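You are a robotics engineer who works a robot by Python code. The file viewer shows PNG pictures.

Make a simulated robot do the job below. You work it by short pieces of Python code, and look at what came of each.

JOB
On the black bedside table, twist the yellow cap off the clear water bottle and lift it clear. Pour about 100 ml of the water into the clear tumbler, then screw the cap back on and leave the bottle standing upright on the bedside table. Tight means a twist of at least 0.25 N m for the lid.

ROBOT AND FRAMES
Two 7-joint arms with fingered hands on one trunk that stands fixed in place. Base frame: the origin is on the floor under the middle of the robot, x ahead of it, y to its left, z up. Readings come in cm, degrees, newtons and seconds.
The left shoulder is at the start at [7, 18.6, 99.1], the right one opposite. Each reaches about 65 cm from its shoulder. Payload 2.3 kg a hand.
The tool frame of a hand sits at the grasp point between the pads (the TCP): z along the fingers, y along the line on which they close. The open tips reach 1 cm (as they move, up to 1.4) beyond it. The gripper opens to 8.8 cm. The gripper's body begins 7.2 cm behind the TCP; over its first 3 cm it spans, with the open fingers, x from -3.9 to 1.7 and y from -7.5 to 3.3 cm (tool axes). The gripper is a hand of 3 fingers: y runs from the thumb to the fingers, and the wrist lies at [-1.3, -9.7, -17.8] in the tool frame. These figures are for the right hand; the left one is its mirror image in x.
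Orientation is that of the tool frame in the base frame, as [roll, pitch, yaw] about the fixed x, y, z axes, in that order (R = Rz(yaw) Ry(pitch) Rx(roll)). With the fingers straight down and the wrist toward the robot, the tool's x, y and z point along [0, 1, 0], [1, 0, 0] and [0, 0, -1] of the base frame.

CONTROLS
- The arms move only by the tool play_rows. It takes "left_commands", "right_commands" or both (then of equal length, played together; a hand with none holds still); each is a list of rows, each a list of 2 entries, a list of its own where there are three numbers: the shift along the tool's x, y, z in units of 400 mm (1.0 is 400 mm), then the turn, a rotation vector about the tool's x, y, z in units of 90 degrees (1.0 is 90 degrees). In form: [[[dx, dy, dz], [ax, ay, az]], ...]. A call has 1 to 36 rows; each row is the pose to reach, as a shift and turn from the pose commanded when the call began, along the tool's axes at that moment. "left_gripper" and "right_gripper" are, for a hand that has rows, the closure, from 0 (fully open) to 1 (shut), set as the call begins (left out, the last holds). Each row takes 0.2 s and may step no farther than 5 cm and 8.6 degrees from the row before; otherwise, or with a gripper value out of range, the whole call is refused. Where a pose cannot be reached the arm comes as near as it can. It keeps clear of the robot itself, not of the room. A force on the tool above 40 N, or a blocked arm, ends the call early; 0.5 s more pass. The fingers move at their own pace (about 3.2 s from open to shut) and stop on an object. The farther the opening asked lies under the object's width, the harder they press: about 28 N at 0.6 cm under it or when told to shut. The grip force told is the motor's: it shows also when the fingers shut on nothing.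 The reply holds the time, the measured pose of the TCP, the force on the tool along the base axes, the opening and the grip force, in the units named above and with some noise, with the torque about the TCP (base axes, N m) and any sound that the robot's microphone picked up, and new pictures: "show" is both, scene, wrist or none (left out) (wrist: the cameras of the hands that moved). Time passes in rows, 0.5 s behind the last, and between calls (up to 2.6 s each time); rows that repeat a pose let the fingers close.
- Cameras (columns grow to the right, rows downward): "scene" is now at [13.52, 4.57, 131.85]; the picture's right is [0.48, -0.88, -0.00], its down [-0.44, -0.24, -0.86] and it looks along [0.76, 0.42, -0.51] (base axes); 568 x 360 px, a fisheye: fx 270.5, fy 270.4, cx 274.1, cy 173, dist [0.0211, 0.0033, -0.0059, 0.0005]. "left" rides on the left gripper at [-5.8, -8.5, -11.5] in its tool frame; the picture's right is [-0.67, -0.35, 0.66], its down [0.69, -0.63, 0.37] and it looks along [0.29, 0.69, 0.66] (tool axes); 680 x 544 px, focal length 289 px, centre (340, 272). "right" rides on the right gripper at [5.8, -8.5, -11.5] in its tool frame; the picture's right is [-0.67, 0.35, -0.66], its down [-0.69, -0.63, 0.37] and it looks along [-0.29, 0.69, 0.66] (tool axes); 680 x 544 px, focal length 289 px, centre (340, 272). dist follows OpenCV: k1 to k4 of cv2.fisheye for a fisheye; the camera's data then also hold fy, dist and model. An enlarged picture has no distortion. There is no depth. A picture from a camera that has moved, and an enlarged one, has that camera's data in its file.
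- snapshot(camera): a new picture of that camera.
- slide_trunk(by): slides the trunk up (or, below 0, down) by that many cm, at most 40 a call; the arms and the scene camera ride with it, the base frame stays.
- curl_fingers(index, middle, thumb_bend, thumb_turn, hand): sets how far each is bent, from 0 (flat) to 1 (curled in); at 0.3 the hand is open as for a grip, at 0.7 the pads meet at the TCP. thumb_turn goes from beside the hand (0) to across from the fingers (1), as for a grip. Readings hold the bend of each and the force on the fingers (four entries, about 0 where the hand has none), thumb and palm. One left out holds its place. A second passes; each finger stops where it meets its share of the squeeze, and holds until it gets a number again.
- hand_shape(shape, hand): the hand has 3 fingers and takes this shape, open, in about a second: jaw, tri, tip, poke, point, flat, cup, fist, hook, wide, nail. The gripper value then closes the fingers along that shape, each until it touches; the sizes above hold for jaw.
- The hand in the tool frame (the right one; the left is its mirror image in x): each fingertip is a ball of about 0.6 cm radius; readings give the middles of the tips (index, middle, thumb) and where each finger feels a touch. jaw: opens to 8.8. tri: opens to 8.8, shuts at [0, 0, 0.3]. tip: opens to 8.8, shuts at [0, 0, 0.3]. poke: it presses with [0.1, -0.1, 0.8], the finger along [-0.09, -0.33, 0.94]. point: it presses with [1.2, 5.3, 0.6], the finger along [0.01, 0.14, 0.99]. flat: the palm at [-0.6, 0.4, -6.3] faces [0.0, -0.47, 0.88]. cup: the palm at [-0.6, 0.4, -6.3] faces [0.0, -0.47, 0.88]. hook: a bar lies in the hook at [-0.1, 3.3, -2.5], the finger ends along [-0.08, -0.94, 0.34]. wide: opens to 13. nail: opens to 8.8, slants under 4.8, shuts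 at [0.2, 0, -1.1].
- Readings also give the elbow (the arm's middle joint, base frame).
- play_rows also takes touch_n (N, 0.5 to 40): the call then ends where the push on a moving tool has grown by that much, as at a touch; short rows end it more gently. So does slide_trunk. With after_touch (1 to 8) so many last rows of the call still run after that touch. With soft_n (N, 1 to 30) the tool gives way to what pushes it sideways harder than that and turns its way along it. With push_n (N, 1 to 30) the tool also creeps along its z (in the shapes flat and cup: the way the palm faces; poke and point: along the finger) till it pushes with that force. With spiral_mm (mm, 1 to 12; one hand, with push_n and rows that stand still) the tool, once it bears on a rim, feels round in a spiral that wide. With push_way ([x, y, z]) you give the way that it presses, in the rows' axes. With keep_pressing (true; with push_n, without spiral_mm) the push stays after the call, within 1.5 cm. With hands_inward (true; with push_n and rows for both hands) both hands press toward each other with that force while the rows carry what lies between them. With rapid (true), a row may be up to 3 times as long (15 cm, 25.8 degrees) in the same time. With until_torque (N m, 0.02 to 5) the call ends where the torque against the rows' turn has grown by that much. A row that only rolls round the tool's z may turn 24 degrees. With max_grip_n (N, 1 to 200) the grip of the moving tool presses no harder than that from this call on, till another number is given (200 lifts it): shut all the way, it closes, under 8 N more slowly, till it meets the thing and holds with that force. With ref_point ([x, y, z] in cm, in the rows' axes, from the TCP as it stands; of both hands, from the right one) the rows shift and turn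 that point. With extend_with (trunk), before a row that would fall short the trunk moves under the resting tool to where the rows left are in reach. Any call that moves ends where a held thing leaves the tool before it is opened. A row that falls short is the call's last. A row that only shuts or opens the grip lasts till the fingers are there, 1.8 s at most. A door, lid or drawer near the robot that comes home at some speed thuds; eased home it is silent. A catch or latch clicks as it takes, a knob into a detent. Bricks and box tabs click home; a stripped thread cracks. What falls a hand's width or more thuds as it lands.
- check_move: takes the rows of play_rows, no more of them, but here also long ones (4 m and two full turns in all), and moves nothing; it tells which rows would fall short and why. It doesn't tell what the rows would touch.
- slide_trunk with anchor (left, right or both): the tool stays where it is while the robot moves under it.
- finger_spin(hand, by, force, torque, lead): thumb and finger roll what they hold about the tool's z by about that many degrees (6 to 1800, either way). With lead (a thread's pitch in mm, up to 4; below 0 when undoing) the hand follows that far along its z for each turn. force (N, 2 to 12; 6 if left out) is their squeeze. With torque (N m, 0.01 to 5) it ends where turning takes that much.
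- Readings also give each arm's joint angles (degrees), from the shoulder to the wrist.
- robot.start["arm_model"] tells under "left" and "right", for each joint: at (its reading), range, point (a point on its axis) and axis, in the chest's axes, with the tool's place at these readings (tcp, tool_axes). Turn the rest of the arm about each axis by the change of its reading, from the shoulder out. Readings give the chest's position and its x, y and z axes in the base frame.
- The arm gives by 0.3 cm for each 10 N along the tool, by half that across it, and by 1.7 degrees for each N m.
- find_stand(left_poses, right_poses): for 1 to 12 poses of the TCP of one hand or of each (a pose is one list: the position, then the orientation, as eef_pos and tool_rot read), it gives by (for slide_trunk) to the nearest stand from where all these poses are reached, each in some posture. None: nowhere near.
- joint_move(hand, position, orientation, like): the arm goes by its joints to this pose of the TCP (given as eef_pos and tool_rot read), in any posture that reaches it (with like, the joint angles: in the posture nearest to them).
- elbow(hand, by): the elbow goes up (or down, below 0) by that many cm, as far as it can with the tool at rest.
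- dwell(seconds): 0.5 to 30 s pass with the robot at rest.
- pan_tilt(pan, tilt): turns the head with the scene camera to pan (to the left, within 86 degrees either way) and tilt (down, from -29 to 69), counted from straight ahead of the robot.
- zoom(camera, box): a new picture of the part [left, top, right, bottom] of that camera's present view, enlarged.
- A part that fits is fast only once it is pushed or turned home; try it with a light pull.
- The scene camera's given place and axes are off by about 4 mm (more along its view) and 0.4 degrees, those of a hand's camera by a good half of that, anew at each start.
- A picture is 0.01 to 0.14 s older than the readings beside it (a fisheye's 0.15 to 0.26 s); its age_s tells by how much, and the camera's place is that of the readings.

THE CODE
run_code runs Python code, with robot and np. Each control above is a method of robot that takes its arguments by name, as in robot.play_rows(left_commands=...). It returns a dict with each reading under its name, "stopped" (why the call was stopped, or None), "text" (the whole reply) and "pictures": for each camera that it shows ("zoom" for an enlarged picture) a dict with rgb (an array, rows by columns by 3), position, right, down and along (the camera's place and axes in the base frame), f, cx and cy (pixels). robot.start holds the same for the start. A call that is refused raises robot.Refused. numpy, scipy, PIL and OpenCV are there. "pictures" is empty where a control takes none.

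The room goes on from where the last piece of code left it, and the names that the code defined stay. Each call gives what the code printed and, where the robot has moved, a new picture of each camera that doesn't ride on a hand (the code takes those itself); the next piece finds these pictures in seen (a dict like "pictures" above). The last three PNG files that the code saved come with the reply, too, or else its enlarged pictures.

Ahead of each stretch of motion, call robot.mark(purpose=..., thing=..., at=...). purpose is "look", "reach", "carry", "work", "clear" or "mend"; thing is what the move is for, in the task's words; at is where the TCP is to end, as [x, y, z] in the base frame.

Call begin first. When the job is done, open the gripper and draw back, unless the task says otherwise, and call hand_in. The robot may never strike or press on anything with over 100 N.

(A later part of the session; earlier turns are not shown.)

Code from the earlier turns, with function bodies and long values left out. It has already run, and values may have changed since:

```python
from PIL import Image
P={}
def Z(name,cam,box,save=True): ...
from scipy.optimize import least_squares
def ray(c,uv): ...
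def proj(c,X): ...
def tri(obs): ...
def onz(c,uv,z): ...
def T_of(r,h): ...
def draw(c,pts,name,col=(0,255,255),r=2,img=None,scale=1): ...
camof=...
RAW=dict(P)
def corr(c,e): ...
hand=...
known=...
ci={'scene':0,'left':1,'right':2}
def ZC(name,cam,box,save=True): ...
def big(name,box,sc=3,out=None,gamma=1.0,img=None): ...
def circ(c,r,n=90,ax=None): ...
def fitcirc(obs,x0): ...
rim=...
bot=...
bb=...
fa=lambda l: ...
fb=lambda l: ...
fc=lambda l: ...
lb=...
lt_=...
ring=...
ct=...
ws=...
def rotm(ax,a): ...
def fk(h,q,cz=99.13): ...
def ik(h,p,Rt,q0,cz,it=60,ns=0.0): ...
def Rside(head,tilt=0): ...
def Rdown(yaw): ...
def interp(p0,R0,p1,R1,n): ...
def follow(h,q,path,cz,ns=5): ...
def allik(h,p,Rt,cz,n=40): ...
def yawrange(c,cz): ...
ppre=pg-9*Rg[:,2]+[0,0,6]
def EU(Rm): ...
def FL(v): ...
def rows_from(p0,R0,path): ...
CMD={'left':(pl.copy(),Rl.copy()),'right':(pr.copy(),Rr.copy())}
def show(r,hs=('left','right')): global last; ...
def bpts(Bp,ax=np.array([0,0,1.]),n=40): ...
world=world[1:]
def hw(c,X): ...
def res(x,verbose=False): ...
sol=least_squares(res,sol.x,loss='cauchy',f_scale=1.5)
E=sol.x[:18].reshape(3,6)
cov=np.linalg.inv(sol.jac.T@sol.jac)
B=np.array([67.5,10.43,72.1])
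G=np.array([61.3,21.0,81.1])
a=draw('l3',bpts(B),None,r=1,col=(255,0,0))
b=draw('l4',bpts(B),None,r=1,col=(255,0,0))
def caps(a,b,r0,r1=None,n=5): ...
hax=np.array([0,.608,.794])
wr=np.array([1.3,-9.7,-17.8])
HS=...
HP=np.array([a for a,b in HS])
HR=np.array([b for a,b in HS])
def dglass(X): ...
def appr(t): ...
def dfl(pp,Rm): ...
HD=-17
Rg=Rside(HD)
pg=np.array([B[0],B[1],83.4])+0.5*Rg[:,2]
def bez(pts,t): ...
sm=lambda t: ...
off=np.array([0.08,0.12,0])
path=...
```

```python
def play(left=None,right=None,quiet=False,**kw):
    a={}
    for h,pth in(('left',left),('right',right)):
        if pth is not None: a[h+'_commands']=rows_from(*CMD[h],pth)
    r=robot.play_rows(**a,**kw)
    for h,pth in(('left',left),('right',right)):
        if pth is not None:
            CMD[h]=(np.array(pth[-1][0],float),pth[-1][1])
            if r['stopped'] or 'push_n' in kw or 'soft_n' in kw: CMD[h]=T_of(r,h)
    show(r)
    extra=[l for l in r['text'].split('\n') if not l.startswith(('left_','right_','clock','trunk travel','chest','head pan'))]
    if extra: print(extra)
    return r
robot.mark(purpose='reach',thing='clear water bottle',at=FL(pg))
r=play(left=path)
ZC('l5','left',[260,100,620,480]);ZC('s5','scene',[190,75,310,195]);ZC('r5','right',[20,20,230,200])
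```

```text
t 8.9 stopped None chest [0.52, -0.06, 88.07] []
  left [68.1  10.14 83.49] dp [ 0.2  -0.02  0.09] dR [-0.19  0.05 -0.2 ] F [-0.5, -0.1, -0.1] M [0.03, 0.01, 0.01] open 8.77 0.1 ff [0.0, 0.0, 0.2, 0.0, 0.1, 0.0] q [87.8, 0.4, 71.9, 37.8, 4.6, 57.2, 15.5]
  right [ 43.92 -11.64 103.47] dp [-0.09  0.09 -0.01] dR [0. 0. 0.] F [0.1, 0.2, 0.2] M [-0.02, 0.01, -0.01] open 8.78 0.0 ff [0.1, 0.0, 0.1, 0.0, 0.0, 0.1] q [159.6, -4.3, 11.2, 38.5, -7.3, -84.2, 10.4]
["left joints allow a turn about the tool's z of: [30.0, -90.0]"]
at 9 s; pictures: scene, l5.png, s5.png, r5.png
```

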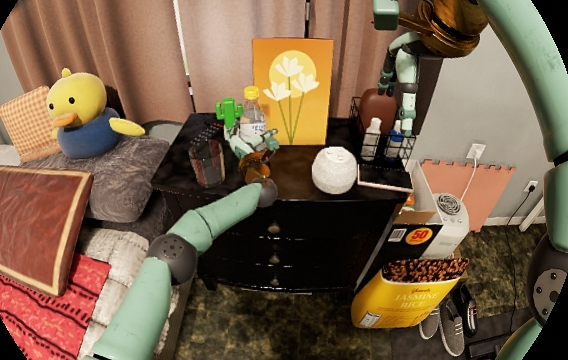

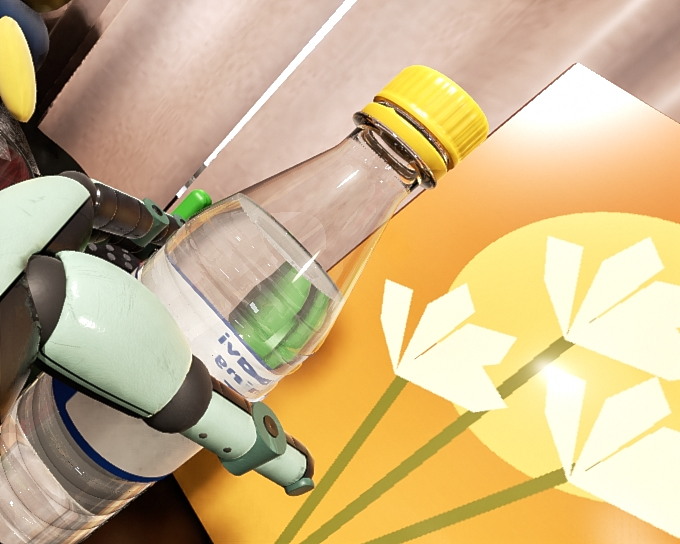

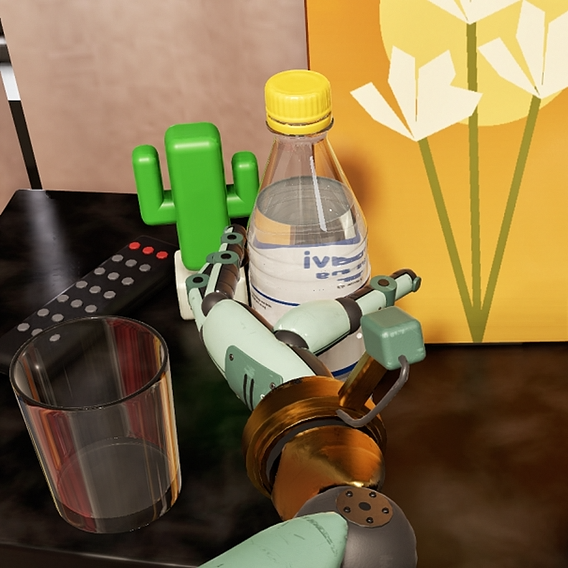

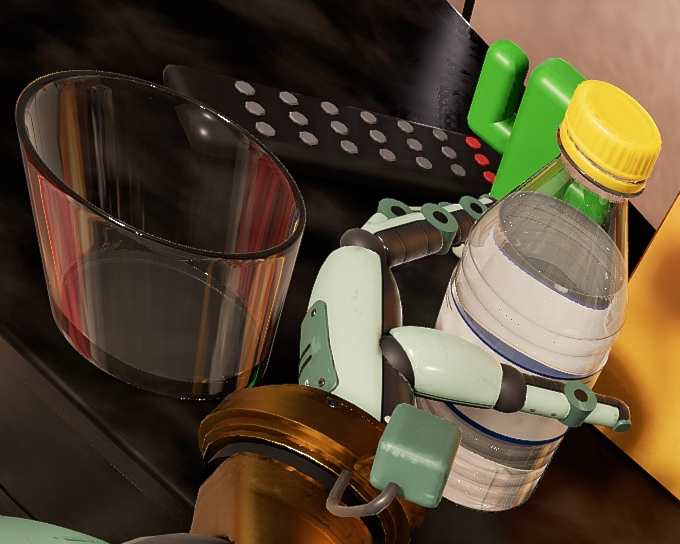

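```python
p_,R_=T_of(last,'left');print('bottle base in tool',R_.T@(B-p_))
a=draw('l5',bpts(B),None,r=1,col=(255,0,0))
r=play(left=[CMD['left']]*4,left_gripper=1.0)
print(r['text'])
ZC('l6','left',[260,100,620,480],False);ZC('s6','scene',[190,75,310,195]);ZC('r6','right',[20,20,230,200])
b=draw('l6',bpts(B),None,r=1,col=(255,0,0));Image.fromarray(np.hstack([a,b])).save('o1.png')
```

```text
bottle base in tool [11.39  0.14 -0.66]
t 11.3 stopped None chest [0.54, -0.08, 88.07] []
  left [68.01 10.05 83.5 ] dp [ 0.11 -0.11  0.1 ] dR [-0.1   0.02 -0.1 ] F [0.5, -1.2, 0.4] M [0.04, -0.01, -0.02] open 4.92 28.2 ff [19.6, 10.9, 0.1, 0.1, 28.8, 0.1] q [87.9, 0.4, 71.9, 37.9, 4.6, 57.3, 15.5]
  right [ 43.92 -11.66 103.47] dp [-0.09  0.07 -0.01] dR [0. 0. 0.] F [-0.7, 1.1, -0.9] M [0.03, 0.02, 0.01] open 8.78 0.1 ff [0.0, 0.0, 0.0, 0.1, 0.0, 0.0] q [159.7, -4.3, 11.2, 38.5, -7.3, -84.2, 10.4]
["left joints allow a turn about the tool's z of: [30.0, -90.0]"]
clock: 11.3
left_eef_pos: [68.01, 10.05, 83.5]
left_tool_rot: [-86.0, 89.9, -103.1]
left_wrist_force: [0.5, -1.2, 0.4]
left_mean force: [0.57, 0.04, 0.04]
left_moment: [0.04, -0.01, -0.02]
left_opening: 4.92
left_gripper_force: 28.2
left_shape: jaw
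left_bend: [0.44, 0.43, 0.56, 0.99]
left_finger forces: [19.6, 10.9, 0.1, 0.1, 28.8, 0.1]
left_fingertips: [[-0.49, 3.52, 0.29], [0.88, 3.56, 0.37], [0.0, -3.09, 0.15]]
left_touch: [[-0.52, 3.27, -0.01], [0.9, 3.16, 0.35], [0.0, -2.87, -0.29]]
left_joint angles: [87.9, 0.4, 71.9, 37.9, 4.6, 57.3, 15.5]
left_elbow: [29.91, 16.44, 86.45]
right_eef_pos: [43.92, -11.66, 103.47]
right_tool_rot: [-180.0, 0.1, 90.0]
right_wrist_force: [-0.7, 1.1, -0.9]
right_mean force: [-0.04, -0.13, -0.08]
right_moment: [0.03, 0.02, 0.01]
right_opening: 8.78
right_gripper_force: 0.1
right_shape: jaw
right_bend: [0.3, 0.3, 0.3, 0.97]
right_finger forces: [0.0, 0.0, 0.0, 0.1, 0.0, 0.0]
right_fingertips: [[0.5, 4.89, 0.17], [-0.9, 5.03, 0.29], [-0.1, -5.06, 0.11]]
right_joint angles: [159.7, -4.3, 11.2, 38.5, -7.3, -84.2, 10.4]
right_elbow: [16.88, -16.58, 108.92]
left joints allow a turn about the tool's z of: [30.0, -90.0]
trunk travel left (down, up): [-43.9, 40.1]
chest position: [0.54, -0.08, 88.07]
chest axes: [[1.0, -0.0001, -0.0059], [0.0001, 1.0, 0.0003], [0.0059, -0.0003, 1.0]]
head pan, tilt: [4.9, 42.1]
at 11 s; pictures: scene, s6.png, r6.png, o1.png
```

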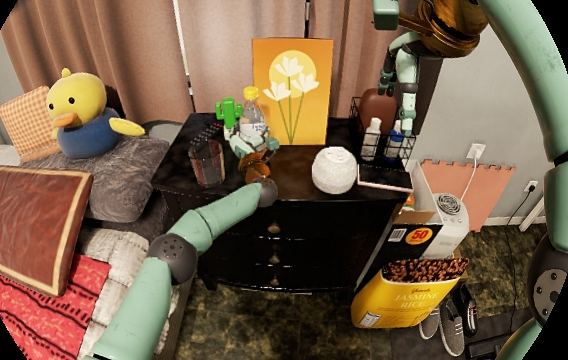

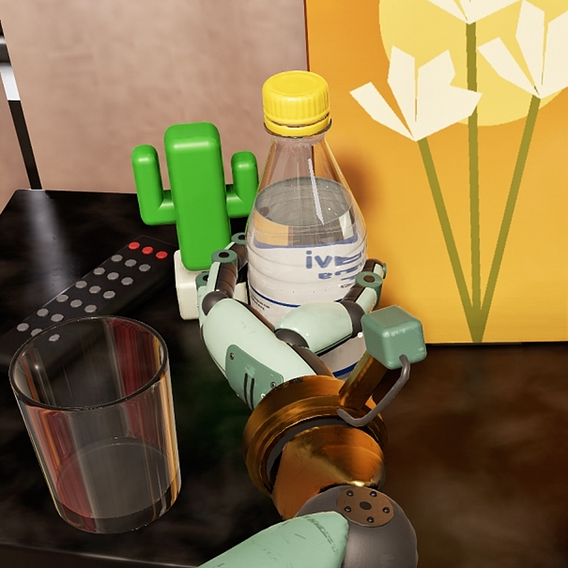

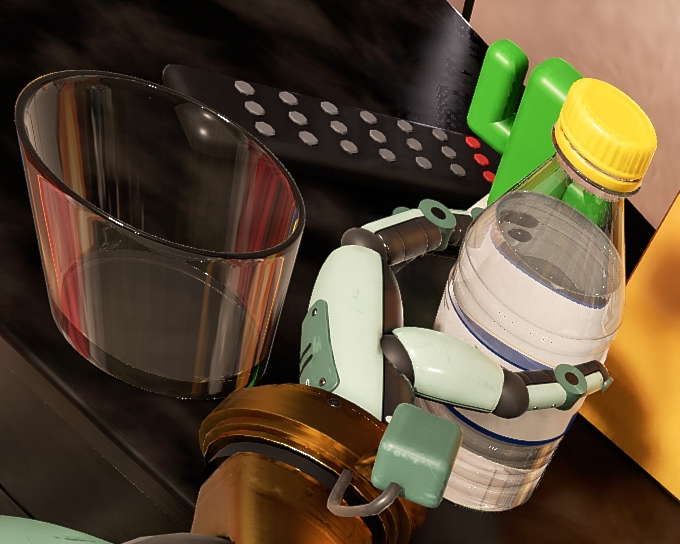

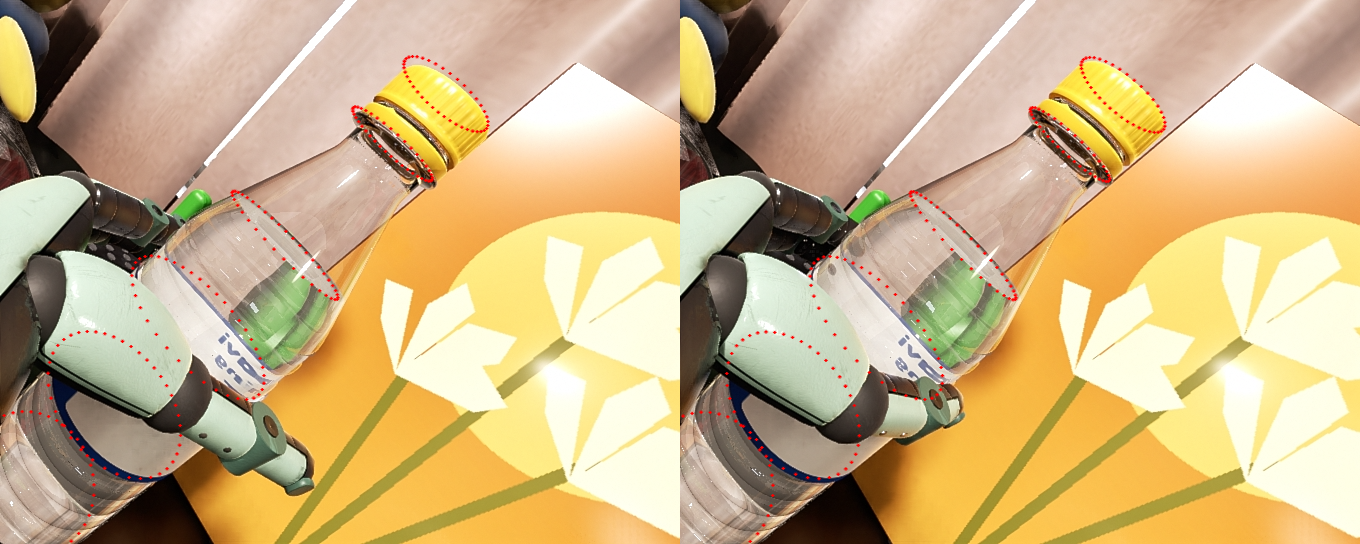

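```python
pgm,Rgm=T_of(last,'left');PLACE=(CMD['left'][0].copy(),CMD['left'][1].copy());F0=np.array(last['left_mean force'])
bt=np.array([0,0.18,-0.6])   # bottle axis in the left tool frame
def Lpose(xy,z,hd):
    Rm=Rside(hd);return np.array([xy[0],xy[1],z])-Rm@bt,Rm
def chk(left=None,right=None):
    a={h+'_commands':rows_from(*CMD[h],pth) for h,pth in(('left',left),('right',right)) if pth is not None}
    return robot.check_move(**a)['text']
for st,z in(([38,-5],75),([36,-7],75),([37,-7],72),([35,-8],72)):
    yaws=[-40,-80,-90,-100,-110,-120,-60,0,60,120,140,150,160,170]
    rp=[(np.array(st+[z+9.7+(5 if i<1 else 0)]),Rdown(y)) for i,y in enumerate(yaws)]
    lp=[Lpose(st,z,-82)]*len(rp)
    print(st,z,chk(lp,rp));print()
```

```text
[38, -5] 75 right hand would fall short: row 5, 6, 7, 13, 14 (row 5: the arm would meet the robot's body; short by 0.0 cm and 11.0 degrees; the last pose is in reach with the trunk moved by 10.0 cm; with extend_with the robot looks for a place from which the rows are in reach)
left fingertips at the last pose, as now bent (base frame): [[41.4, -5.4, 75.5], [41.4, -5.4, 74.1], [34.9, -6.2, 75.0]]
right fingertips at the last pose, as now bent (base frame): [[32.9, -4.6, 84.4], [33.0, -3.2, 84.3], [42.7, -5.8, 84.5]]

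[36, -7] 75 right hand would fall short: row 6, 14 (row 6: the arm would meet the robot's body; short by 0.0 cm and 3.0 degrees; the last pose is in reach with the trunk moved by 10.0 cm; with extend_with the robot looks for a place from which the rows are in reach)
left fingertips at the last pose, as now bent (base frame): [[39.4, -7.4, 75.5], [39.4, -7.4, 74.1], [32.9, -8.2, 75.0]]
right fingertips at the last pose, as now bent (base frame): [[30.9, -6.6, 84.4], [31.0, -5.2, 84.3], [40.7, -7.8, 84.5]]

[37, -7] 72 every row is in reach
left fingertips at the last pose, as now bent (base frame): [[40.4, -7.4, 72.5], [40.4, -7.4, 71.1], [33.9, -8.2, 72.0]]
right fingertips at the last pose, as now bent (base frame): [[31.9, -6.6, 81.4], [32.0, -5.2, 81.3], [41.7, -7.8, 81.5]]

[35, -8] 72 every row is in reach
left fingertips at the last pose, as now bent (base frame): [[38.4, -8.4, 72.5], [38.4, -8.4, 71.1], [31.9, -9.2, 72.0]]
right fingertips at the last pose, as now bent (base frame): [[29.9, -7.6, 81.4], [30.0, -6.2, 81.3], [39.7, -8.8, 81.5]]
at 11 s; pictures: scene
```

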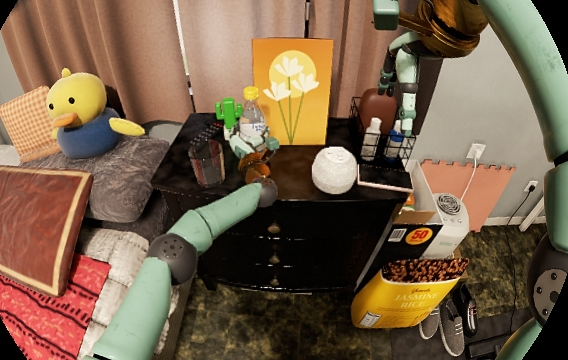

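```python
ST=[36.5,-7.5];ZS=72;HS_=-82
pS,RS=Lpose(ST,ZS,HS_)
robot.mark(purpose='carry',thing='clear water bottle',at=FL(pS))
p0=CMD['left'][0].copy()
path=[(bez([p0,p0+[0,0,2.5],p0+[-2.5,-0.8,3.5]],sm(t)),Rg) for t in np.linspace(0,1,7)[1:]]
r=play(left=path)
print(r['left_touch'],r['left_fingertips'])
ZC('l7','left',[260,100,620,480],False)
Image.fromarray(np.hstack([P['l6']['rgb'],P['l7']['rgb']])).save('o1.png')
```

```text
t 13.5 stopped None chest [0.66, -0.07, 88.1] []
  left [65.4   9.39 86.77] dp [ 0.    0.03 -0.13] dR [-0.19  0.05 -0.2 ] F [-0.6, 0.4, -4.3] M [-0.03, -0.03, 0.04] open 4.63 28.0 ff [19.2, 9.3, 0.1, 0.0, 27.8, 0.0] q [95.2, 8.8, 73.3, 60.9, 8.1, 70.5, 12.3]
  right [ 43.96 -11.59 103.48] dp [-0.05  0.14  0.  ] dR [0. 0. 0.] F [-0.4, 0.3, -0.8] M [0.05, 0.0, 0.0] open 8.78 0.1 ff [0.1, 0.0, 0.1, 0.0, 0.1, 0.0] q [160.0, -4.3, 11.2, 38.8, -7.3, -84.2, 10.4]
["left joints allow a turn about the tool's z of: [150.0, -180.0]"]
[[-0.42, 3.06, 0.13], [0.97, 3.11, 0.13], [0.12, -2.74, -0.19]] [[-0.43, 3.28, 0.27], [0.98, 3.44, 0.26], [0.09, -3.03, 0.19]]
at 13 s; pictures: scene, o1.png
```

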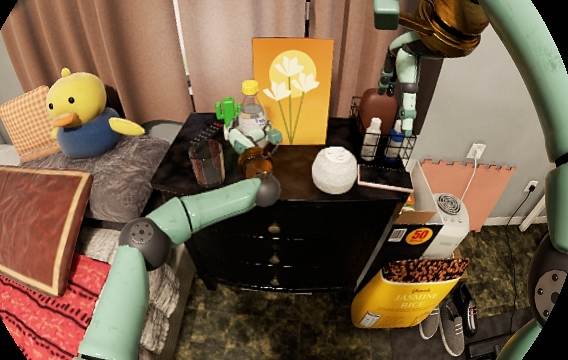

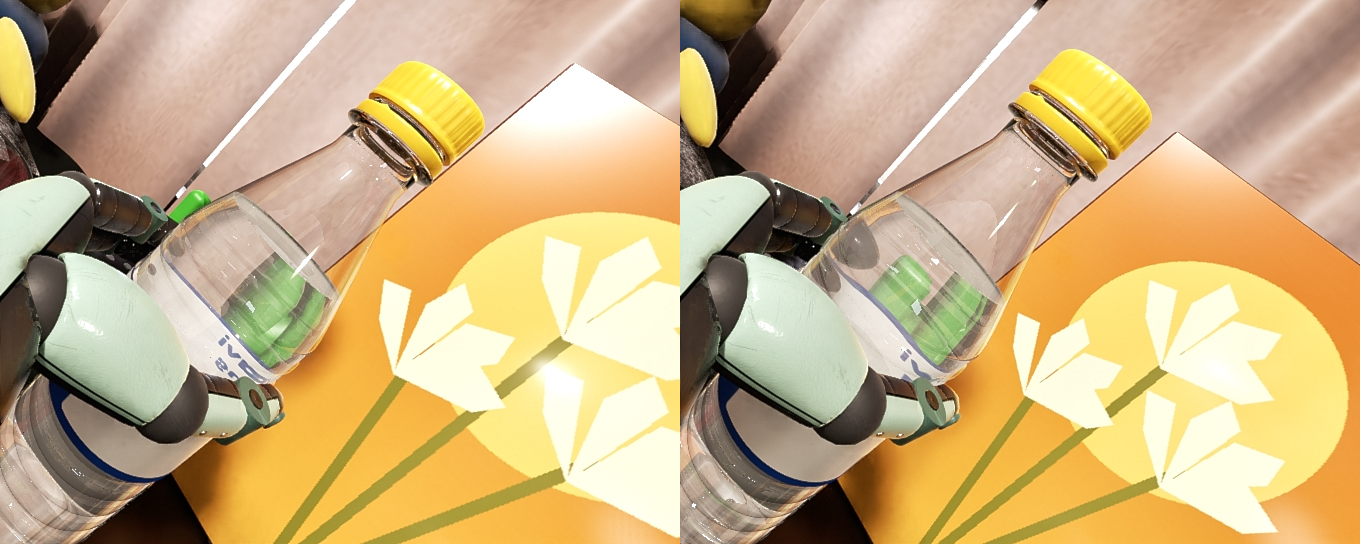

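```python
ZC('s7','scene',[190,70,310,190],False);ZC('r7','right',[40,10,250,210],False);ZC('l7f','left',[130,100,570,544],False)
p_,R_=T_of(last,'left');Bb=p_+R_@np.array([11.4,0.18,-0.6])
ims=[draw(n,bpts(Bb,-R_[:,0]),None,r=1,col=(255,0,0))[:544] for n in('s7','r7','l7f')]
Image.fromarray(np.hstack(ims[:2])).save('o1.png');Image.fromarray(ims[2]).save('o2.png')
```

```text
at 13 s; pictures: o1.png, o2.png
```

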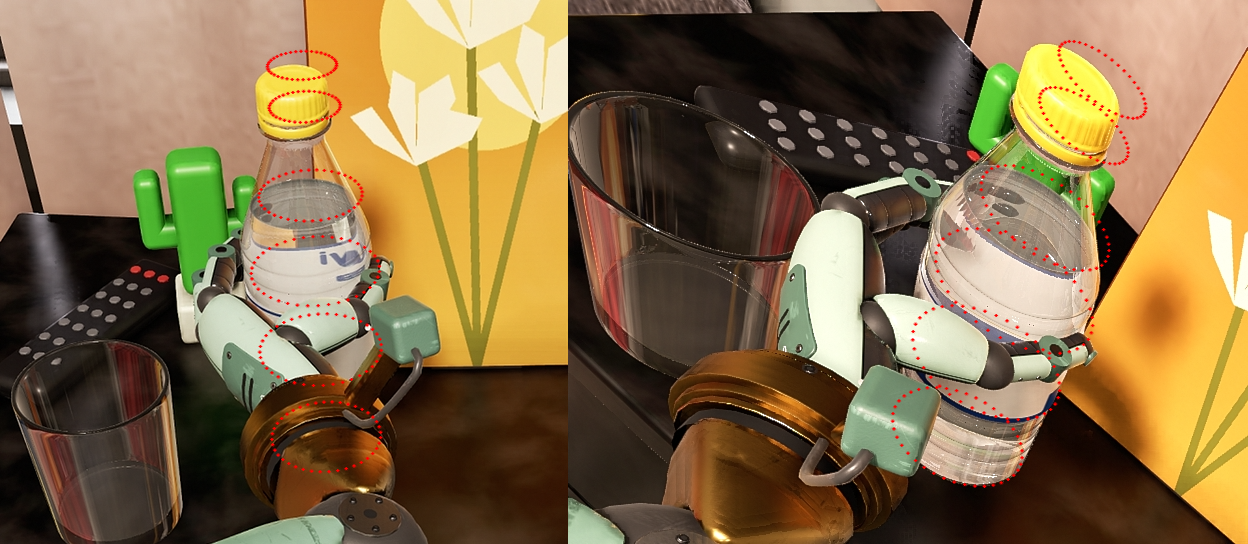

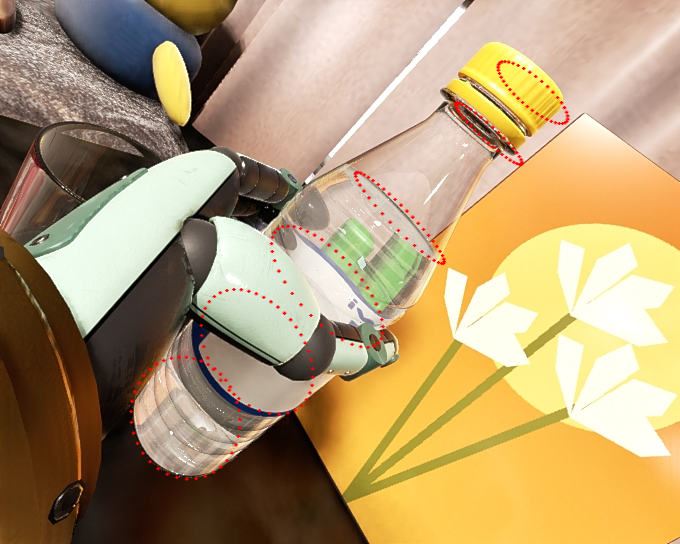

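```python
bt=np.array([0,0.2,-1.2]);pS,RS=Lpose(ST,ZS,HS_)
p0=CMD['left'][0].copy();N=24;ts=np.linspace(0,1,N+1)[1:]
lp=[(bez([p0,[50,4,88.5],[39,-2,86],pS],sm(t)),Rside(HD+(HS_-HD)*sm(t))) for t in ts]
Y0=-115;pH=np.array(ST+[ZS+10.3+4.5]);q0_=CMD['right'][0].copy()
rp=[(bez([q0_,[39,-13,102],[36.5,-9,96],pH],sm(t)),Rdown(Y0*sm(t))) for t in ts]
for (a,Ra),(b,_) in list(zip(lp,rp))[::2]: c=a+Ra@bt;print(c[:2],'base z',round(c[2]-11.4,1),'rh-cap',b-c-[0,0,10.3])
t=chk(lp,rp);print(t)
if t.startswith('every'):
    r=play(lp,rp,right_gripper=0.3);print(r['left_touch'],r['left_fingertips'],r['right_fingertips'])
    ZC('l8','left',[130,60,620,544]);ZC('r8','right',[0,0,680,544])
```

```text
[64.08  9.83] base z 75.5 rh-cap [-20.14 -21.58   6.23]
[62.38  9.26] base z 75.7 rh-cap [-19.   -21.13   5.88]
[59.38  8.21] base z 75.9 rh-cap [-16.96 -20.18   5.24]
[55.56  6.75] base z 75.9 rh-cap [-14.32 -18.67   4.4 ]
[51.4   4.97] base z 75.6 rh-cap [-11.39 -16.57   3.51]
[47.35  2.94] base z 74.6 rh-cap [ -8.48 -13.97   2.73]
[43.77  0.78] base z 73.0 rh-cap [ -5.83 -11.04   2.24]
[40.89 -1.4 ] base z 70.7 rh-cap [-3.64 -8.02  2.16]
[38.82 -3.47] base z 67.8 rh-cap [-2.   -5.2   2.52]
[37.51 -5.27] base z 64.9 rh-cap [-0.92 -2.81  3.19]
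[36.81 -6.64] base z 62.3 rh-cap [-0.3  -1.07  3.93]
[36.53 -7.4 ] base z 60.8 rh-cap [-0.03 -0.13  4.43]
right hand would fall short: row 19, 20, 21, 22, 23, 24 (row 19: the arm would meet the robot's body; short by 1.2 cm and 5.0 degrees; the last pose is in reach with the trunk moved by 5.0 cm; with extend_with the robot looks for a place from which the rows are in reach)
left fingertips at the last pose, as now bent (base frame): [[39.8, -8.6, 72.4], [39.9, -8.5, 71.0], [33.5, -9.3, 71.9]]
right fingertips at the last pose, as now bent (base frame): [[34.7, -12.1, 86.5], [33.4, -11.6, 86.4], [38.4, -2.9, 86.6]]
at 13 s; pictures: scene
```

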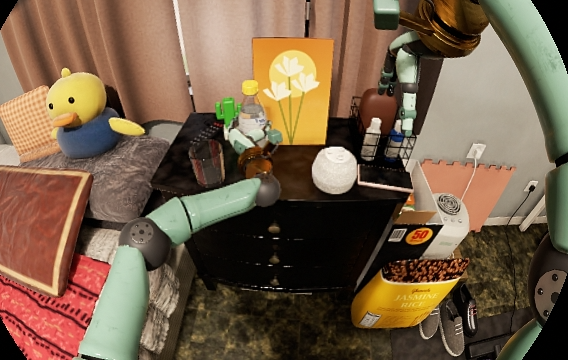

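```python
ST=[36,-8.5];pS,RS=Lpose(ST,ZS,HS_)
robot.mark(purpose='carry',thing='clear water bottle',at=FL(pS))
lp=[(bez([p0,[50,4,88],[39,-2,84],pS],sm(t)),Rside(HD+(HS_-HD)*sm(t))) for t in ts]
Y0=-100;pH=np.array(ST+[ZS+10.3+4.5])
rp=[(bez([q0_,[39,-13,101],[36,-10,95],pH],sm(t)),Rdown(Y0*sm(t)**1.2)) for t in ts]
print(min((b-a)[2]-10.3 for (a,_),(b,_) in zip(lp,rp)))
t=chk(lp,rp);print(t)
if t.startswith('every'):
    r=play(lp,rp,right_gripper=0.3);print(r['left_touch'],r['left_fingertips'],r['right_fingertips'])
    ZC('l8','left',[130,60,620,544]);ZC('r8','right',[0,0,680,544])
```

```text
2.449202055490897
every row is in reach
left fingertips at the last pose, as now bent (base frame): [[39.3, -9.6, 72.4], [39.4, -9.5, 71.0], [33.0, -10.3, 71.9]]
right fingertips at the last pose, as now bent (base frame): [[35.4, -13.3, 86.5], [34.0, -13.2, 86.4], [36.7, -3.5, 86.6]]
t 19.3 stopped None chest [0.43, 0.19, 88.06] []
  left [35.9  -9.72 72.16] dp [-0.07 -0.    0.16] dR [-0.19  0.23  0.2 ] F [-0.1, -1.4, -5.4] M [-0.03, -0.04, -0.02] open 4.63 28.2 ff [19.2, 9.2, 0.0, 0.0, 27.8, 0.0] q [79.1, 16.8, 51.4, 117.8, -43.5, 71.7, 31.5]
  right [35.79 -8.37 86.67] dp [-0.21  0.13 -0.13] dR [ 0.02  0.1  -0.2 ] F [0.3, -0.2, -0.4] M [-0.01, 0.01, -0.02] open 6.35 0.0 ff [0.0, 0.0, 0.0, 0.0, 0.1, 0.0] q [152.6, -15.2, 33.7, 70.2, -28.8, -106.1, 136.2]
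["left joints allow a turn about the tool's z of: [260.0, -240.0]", "right joints allow a turn about the tool's z of: [0.0, -250.0]"]
[[-0.4, 3.01, 0.01], [0.98, 3.18, 0.18], [0.07, -2.77, -0.1]] [[-0.43, 3.28, 0.27], [0.98, 3.44, 0.26], [0.03, -2.95, 0.19]] [[0.51, 3.76, 0.45], [-0.93, 3.71, 0.37], [0.04, -3.68, 0.3]]
at 19 s; pictures: scene, l8.png, r8.png
```

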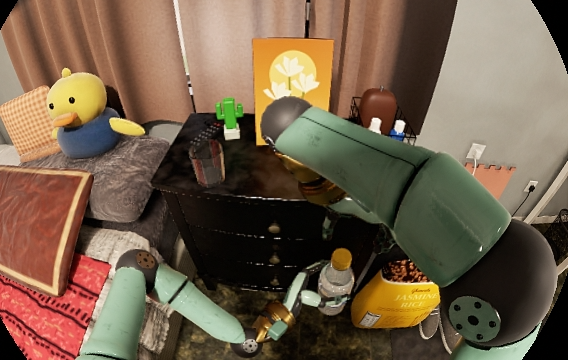

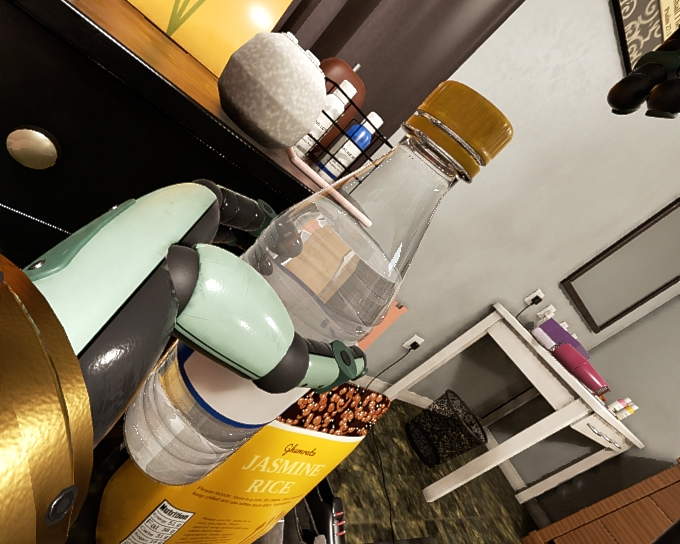

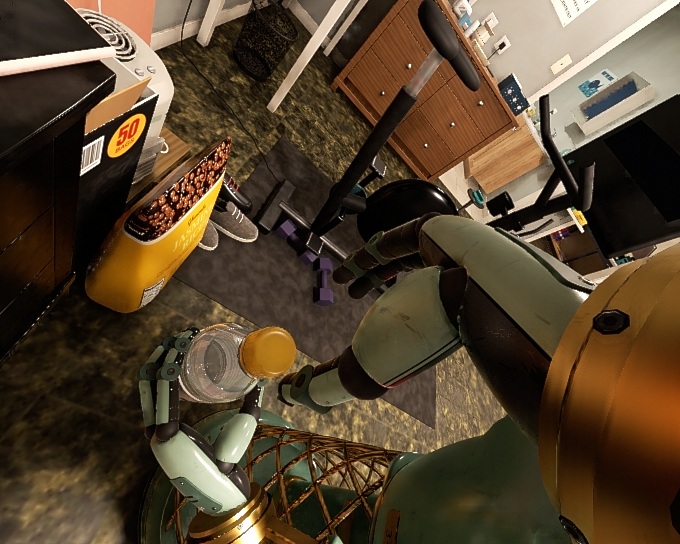

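```python
ZC('l9','left',[390,110,550,250],False);ZC('r9','right',[160,290,330,430],False);ZC('s9','scene',[295,235,385,325],False)
p_,R_=T_of(last,'left');axl=np.array([-1,0,-0.04]);axl/=np.linalg.norm(axl);Bb=p_+R_@(np.array([0,0.2,-1.15])-11.4*axl)
for n in('l9','r9','s9'):
    im=draw(n,bpts(Bb,R_@axl),None,r=0.7,col=(255,0,0));big(n,(0,0,im.shape[1],im.shape[0]),2,n,0.7,im)
```

```text
at 19 s; pictures: l9.png, r9.png, s9.png
```

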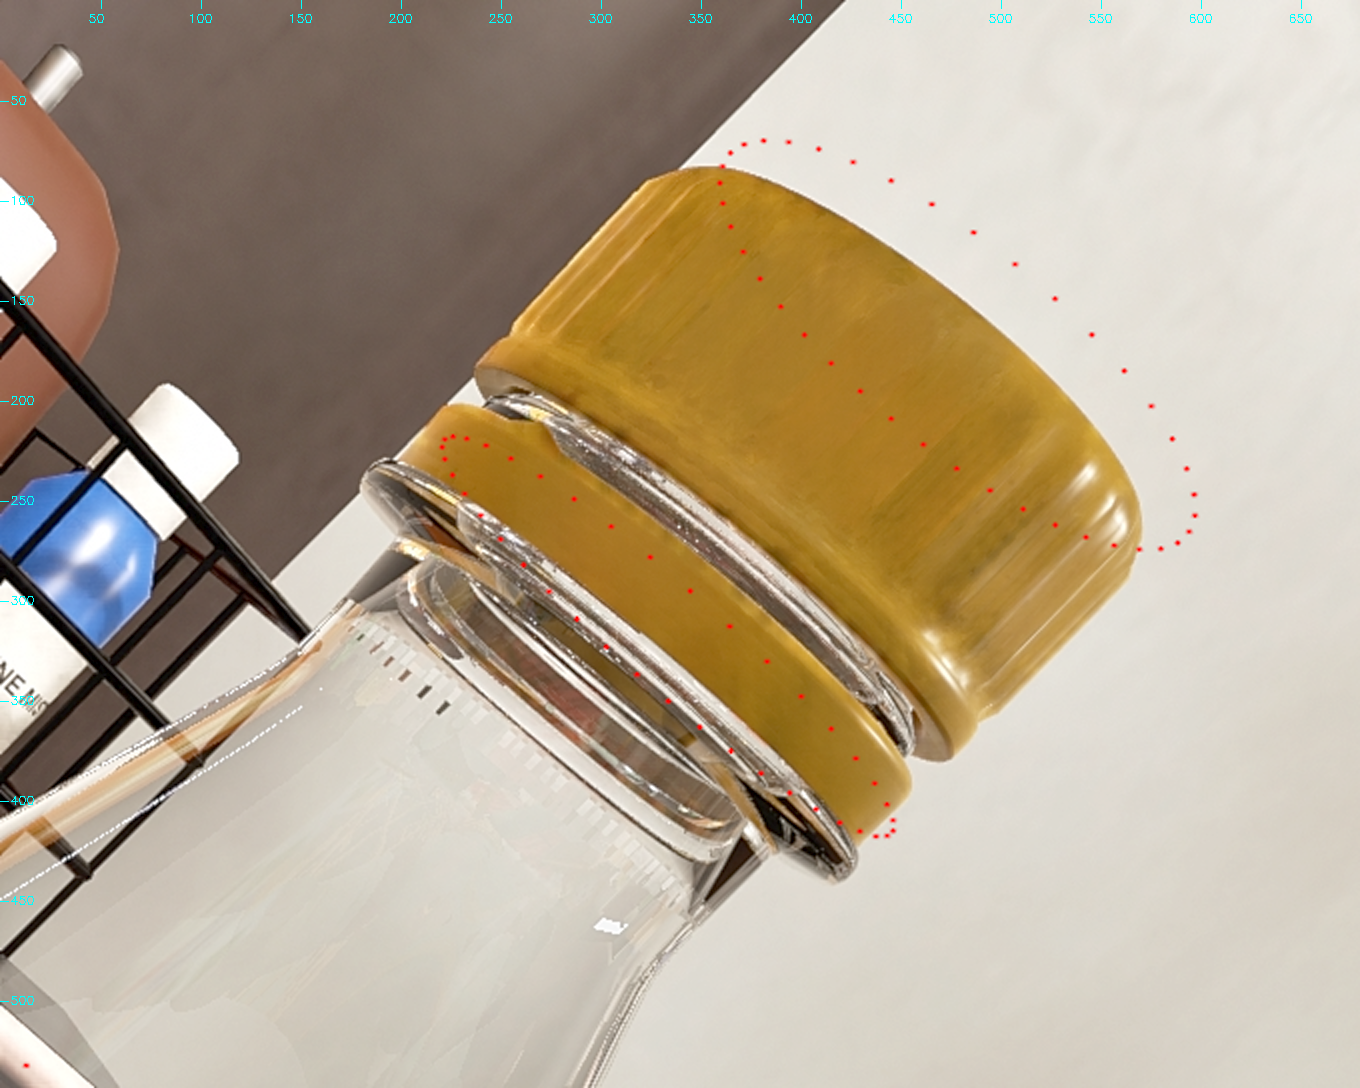

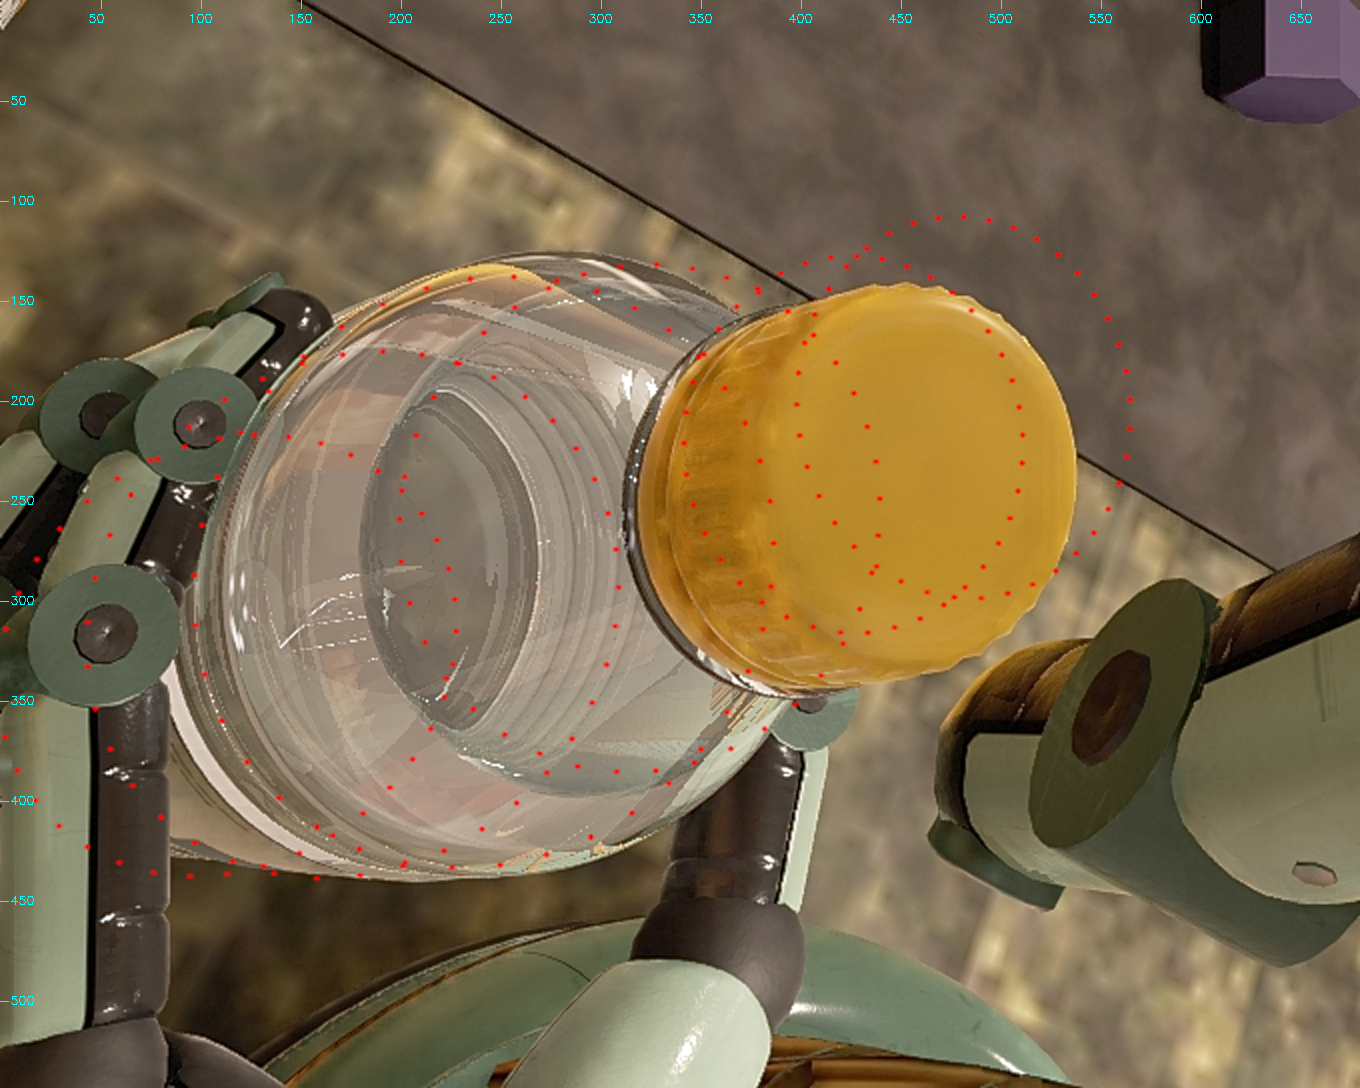

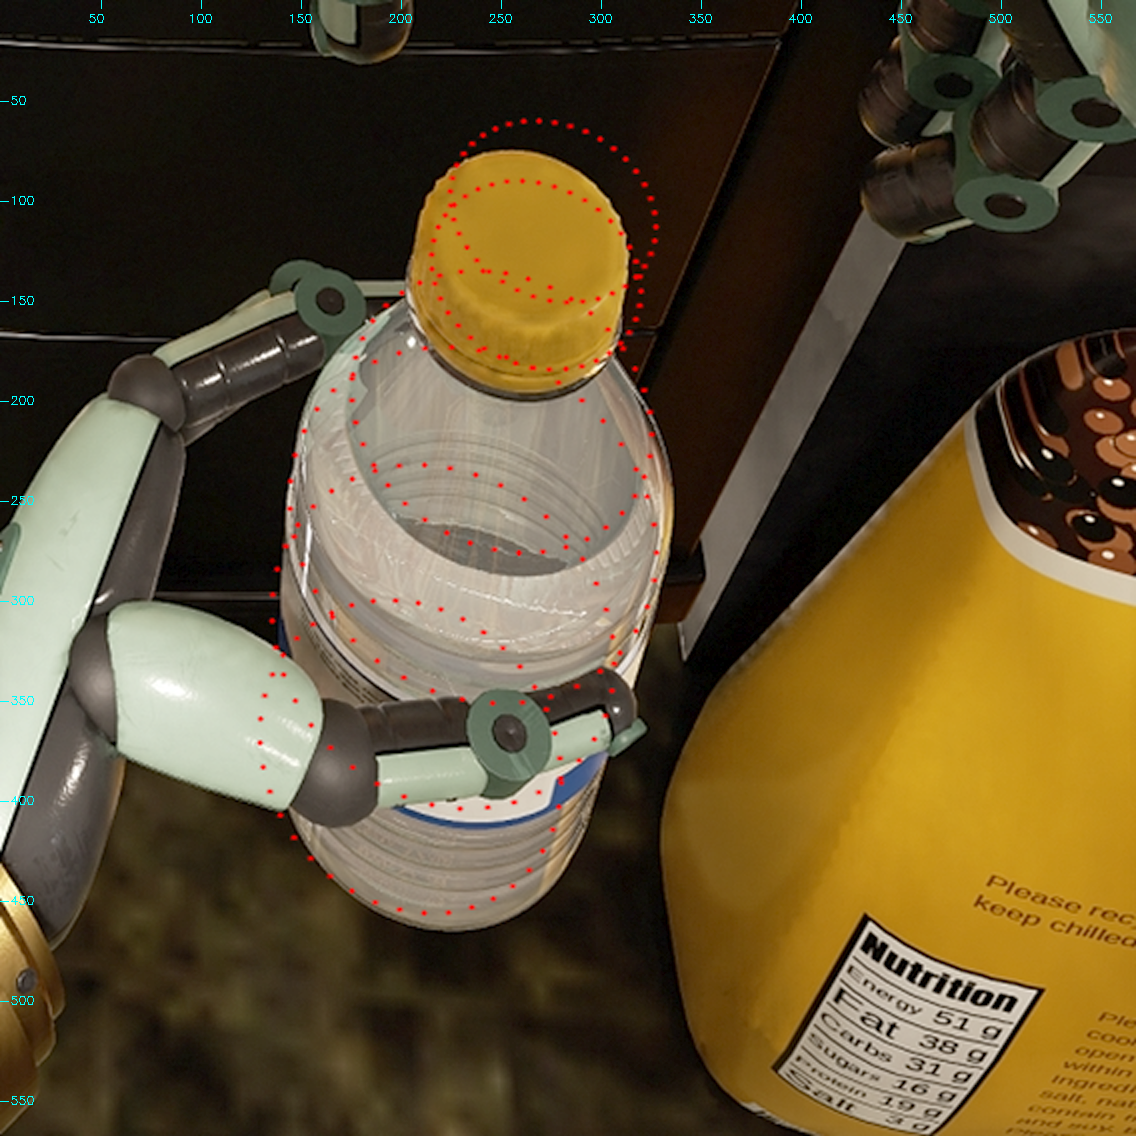

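```python
h2=lambda l:[(x/2-.25,y/2-.25) for x,y in l]
def rh(c,uv,top,ax,hc=0,span=4,n=161):
    o,d=ray(c,uv);t0=(top+hc*ax-o)@d;X=o+np.outer(t0+np.linspace(-span,span,n),d)-top;h=X@ax;return np.linalg.norm(X-np.outer(h,ax),axis=1),h
def sdbox(rho,h,R_,h0,h1,cr):
    a=rho-(R_-cr);b=np.abs(h-(h0+h1)/2)-((h1-h0)/2-cr)
    return (np.hypot(np.maximum(a,0),np.maximum(b,0))+np.minimum(np.maximum(a,b),0)-cr).min()
SH=dict(rc=1.56,hr=-2.05,rr=1.62,rb=3.16,hb=-21.6,hl=-15.3)
def resid(kind,c,uv,top,ax,S):
    if kind=='cap': return sdbox(*rh(c,uv,top,ax,-.7,2.5),S['rc'],-1.35,0,0.2)/0.02
    if kind=='ring': return sdbox(*rh(c,uv,top,ax,-2,2.5),S['rr'],S['hr']-.07,S['hr']+.07,0.06)/0.025
    if kind=='body': return sdbox(*rh(c,uv,top,ax,-14.5,10,401),S['rb'],S['hb'],-8.2,0.5)/0.07
    if kind=='label':
        o,d=ray(c,uv);cc=top+S['hl']*ax;X=o+d*((cc-o)@ax)/(d@ax);return (np.linalg.norm(X-cc)-3.2)/0.07
def axof(a,b): v=np.array([a,b,1.]);return v/np.linalg.norm(v)
def fitb(obs,top0,free=(),ab0=(0,0),prior=1):
    def f(x):
        S=dict(SH);S.update(zip(free,x[5:]))
        return [resid(k,c,uv,x[:3],axof(*x[3:5]),S) for k,c,l in obs for uv in l]+[(x[3]-ab0[0])/prior,(x[4]-ab0[1])/prior]
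    so=least_squares(f,np.r_[top0,ab0,[SH[k] for k in free]],diff_step=None,loss='soft_l1')
    return so.x[:3],axof(*so.x[3:5]),dict(zip(free,so.x[5:].round(3))),np.std(so.fun)
obs9=[('cap','l9',h2([(530,308),(580,250),(630,197),(665,172),(715,166),(790,190),(880,240),(980,312),(1060,394),(1120,470),(1141,530),(1125,582),(1070,638),(1010,698)])),
('ring','l9',h2([(360,485),(380,458),(857,858),(836,883)])),
('cap','r9',h2([(830,296),(895,283),(965,293),(1030,340),(1068,410),(1077,480),(1055,570),(1000,636),(920,674),(860,685)])),
('ring','r9',h2([(700,340),(645,410),(623,510),(650,610),(720,675),(800,698)])),
('cap','s9',h2([(417,225),(445,175),(510,150),(575,170),(618,220),(629,265),(623,305)])),
('ring','s9',h2([(406,285),(430,350),(480,390),(535,400),(590,380)])),
('body','s9',h2([(285,570),(278,640),(310,860),(370,912),(450,932),(530,910),(580,850),(605,770),(645,655),(665,570)])),
('body','r9',h2([(175,856),(240,866),(330,876),(420,882)])),
('label','s9',h2([(400,806),(440,822),(495,829),(550,815),(590,788)])),
('body','l8',[(124,420),(132,455),(165,483),(200,483),(235,455),(270,425),(165,358),(145,385)]),
('label','l8',[(176,365),(185,395),(215,420),(250,428)])]
top,ax,S_,sd=fitb(obs9,[36,-7.5,82],free=('rc','hr','rr','rb','hb','hl'));print(top,ax*100,S_,sd)
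SH.update(S_)
p_,R_=T_of(last,'left');print('in left tool',R_.T@(top-p_),np.degrees(R_.T@ax))
for cs in(('l9','l8'),('l9','l8','r9'),('r9','s9'),('l9','l8','s9')):
    t_,a_,_,sd=fitb([o for o in obs9 if o[1] in cs],top);print(cs,t_,np.degrees(a_[:2]),sd)
```

```text
[35.66 -7.71 82.02] [-0.45  8.3  99.65] {'rc': np.float64(1.559), 'hr': np.float64(-2.062), 'rr': np.float64(1.949), 'rb': np.float64(3.214), 'hb': np.float64(-21.153), 'hl': np.float64(-15.413)} 3.1701558251647097
in left tool [-9.86  0.   -1.99] [-57.11   0.17  -4.58]
('l9', 'l8') [35.61 -7.68 82.01] [-0.53  4.93] 1.137512305680374
('l9', 'l8', 'r9') [35.67 -7.72 82.02] [-0.33  4.69] 3.670472008334567
('r9', 's9') [35.79 -7.76 81.67] [-0.1   4.68] 1.8644202058570316
('l9', 'l8', 's9') [35.61 -7.69 82.02] [-0.47  4.87] 1.3509516420649073
at 19 s; pictures: none, as the robot has not moved
```

```python
SH['rr']=1.63
for k,c,l in obs9: print(k,c,np.array([resid(k,c,uv,top,ax,SH) for uv in l]))
t_,a_,S_,sd=fitb([o for o in obs9 if o[1] in('l9','l8','s9')],top,free=('rc','hr','rr','rb','hb','hl'),ab0=(0,.08));print(t_,np.degrees(a_[:2]),S_,sd)
t_,a_,S_,sd=fitb(obs9,top,free=('rc','hr','rr','rb','hb','hl'),ab0=(0,.08));print(t_,np.degrees(a_[:2]),S_,sd)
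```

```text
cap l9 [ 0.61  0.67 -0.1   0.16  0.72  0.56  0.44  0.69 -0.13  0.21  0.2   0.39  0.67  0.88]
ring l9 [0.35 4.75 3.76 0.  ]
cap r9 [  5.72   1.59  -4.42 -10.14 -12.65 -13.53 -12.2   -8.54  -0.69   2.89]
ring r9 [ 9.87 11.92 12.22 10.65  6.27  2.64]
cap s9 [ 0.32 -3.09 -2.26 -2.27 -2.11  1.09  3.  ]
ring s9 [-0.26 -1.87 -0.94 -0.4   0.3 ]
body s9 [-0.29  0.3   1.17  1.03  0.26  0.15 -0.14 -0.12  1.3   0.2 ]
body r9 [-0.23  0.27  0.96  0.96]
label s9 [-1.93 -1.3  -0.2   0.56  1.37]
body l8 [ 0.38 -0.56 -1.12 -0.56 -0.97 -0.3  -2.36 -3.39]
label l8 [ 0.6   2.15 -0.48 -1.84]
[35.62 -7.7  82.01] [-0.46  4.89] {'rc': np.float64(1.561), 'hr': np.float64(-1.965), 'rr': np.float64(1.637), 'rb': np.float64(3.202), 'hb': np.float64(-21.263), 'hl': np.float64(-15.426)} 1.1014167896487923
[35.66 -7.71 82.01] [-0.11  4.68] {'rc': np.float64(1.563), 'hr': np.float64(-1.851), 'rr': np.float64(2.02), 'rb': np.float64(3.198), 'hb': np.float64(-21.062), 'hl': np.float64(-15.344)} 3.1566162209638136
at 19 s; pictures: none, as the robot has not moved
```

```python
SH.update(dict(rc=1.56,hr=-1.97,rr=1.64,rb=3.2,hb=-21.3,hl=-15.4))
def tipsW(r,h):
    p_,R_=T_of(r,h);return p_+np.array(r[h+'_fingertips'])@R_.T
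def ballpts(c,X,r_=0.62):
    return np.vstack([np.vstack([circ(x,r_,24,x-P[c]['position']),x]) for x in X])
print(proj(corr(robot.snapshot(camera='left')['pictures']['left'],E[1]),tipsW(last,'right')))
ZC('la','left',[580,60,680,160],False);ZC('sa','scene',[310,190,410,290],False);ZC('ra','right',[250,230,430,420],False)
ims=[big(n,(0,0,P[n]['rgb'].shape[1],544),1,None,0.55,draw(n,ballpts(n,tipsW(last,'right')),None,r=0.8,col=(255,0,0))) for n in('la','sa','ra')]
Image.fromarray(np.hstack(ims)).save('o1.png')
ims=[big(n,(0,0,P[n]['rgb'].shape[1],544),1,None,0.55,draw(n,ballpts(n,tipsW(last,'left')),None,r=0.8,col=(255,0,0))) for n in('l8','s9','r9')]
Image.fromarray(np.hstack(ims)).save('o2.png')
for n,h in(('la','left'),('l9','left'),('l8','left'),('ra','right'),('r9','right')):
    p_,R_=T_of(last,h);print(n,R_.T@(RAW[n]['position']-p_))
```

```text
[[618.52 148.96]
 [655.32 150.54]
 [557.76 -23.99]]
la [ -5.71  -8.51 -11.49]
l9 [ -5.71  -8.51 -11.49]
l8 [ -5.71  -8.51 -11.49]
ra [  6.01  -8.51 -11.48]
r9 [  6.01  -8.51 -11.48]
at 19 s; pictures: o1.png, o2.png
```

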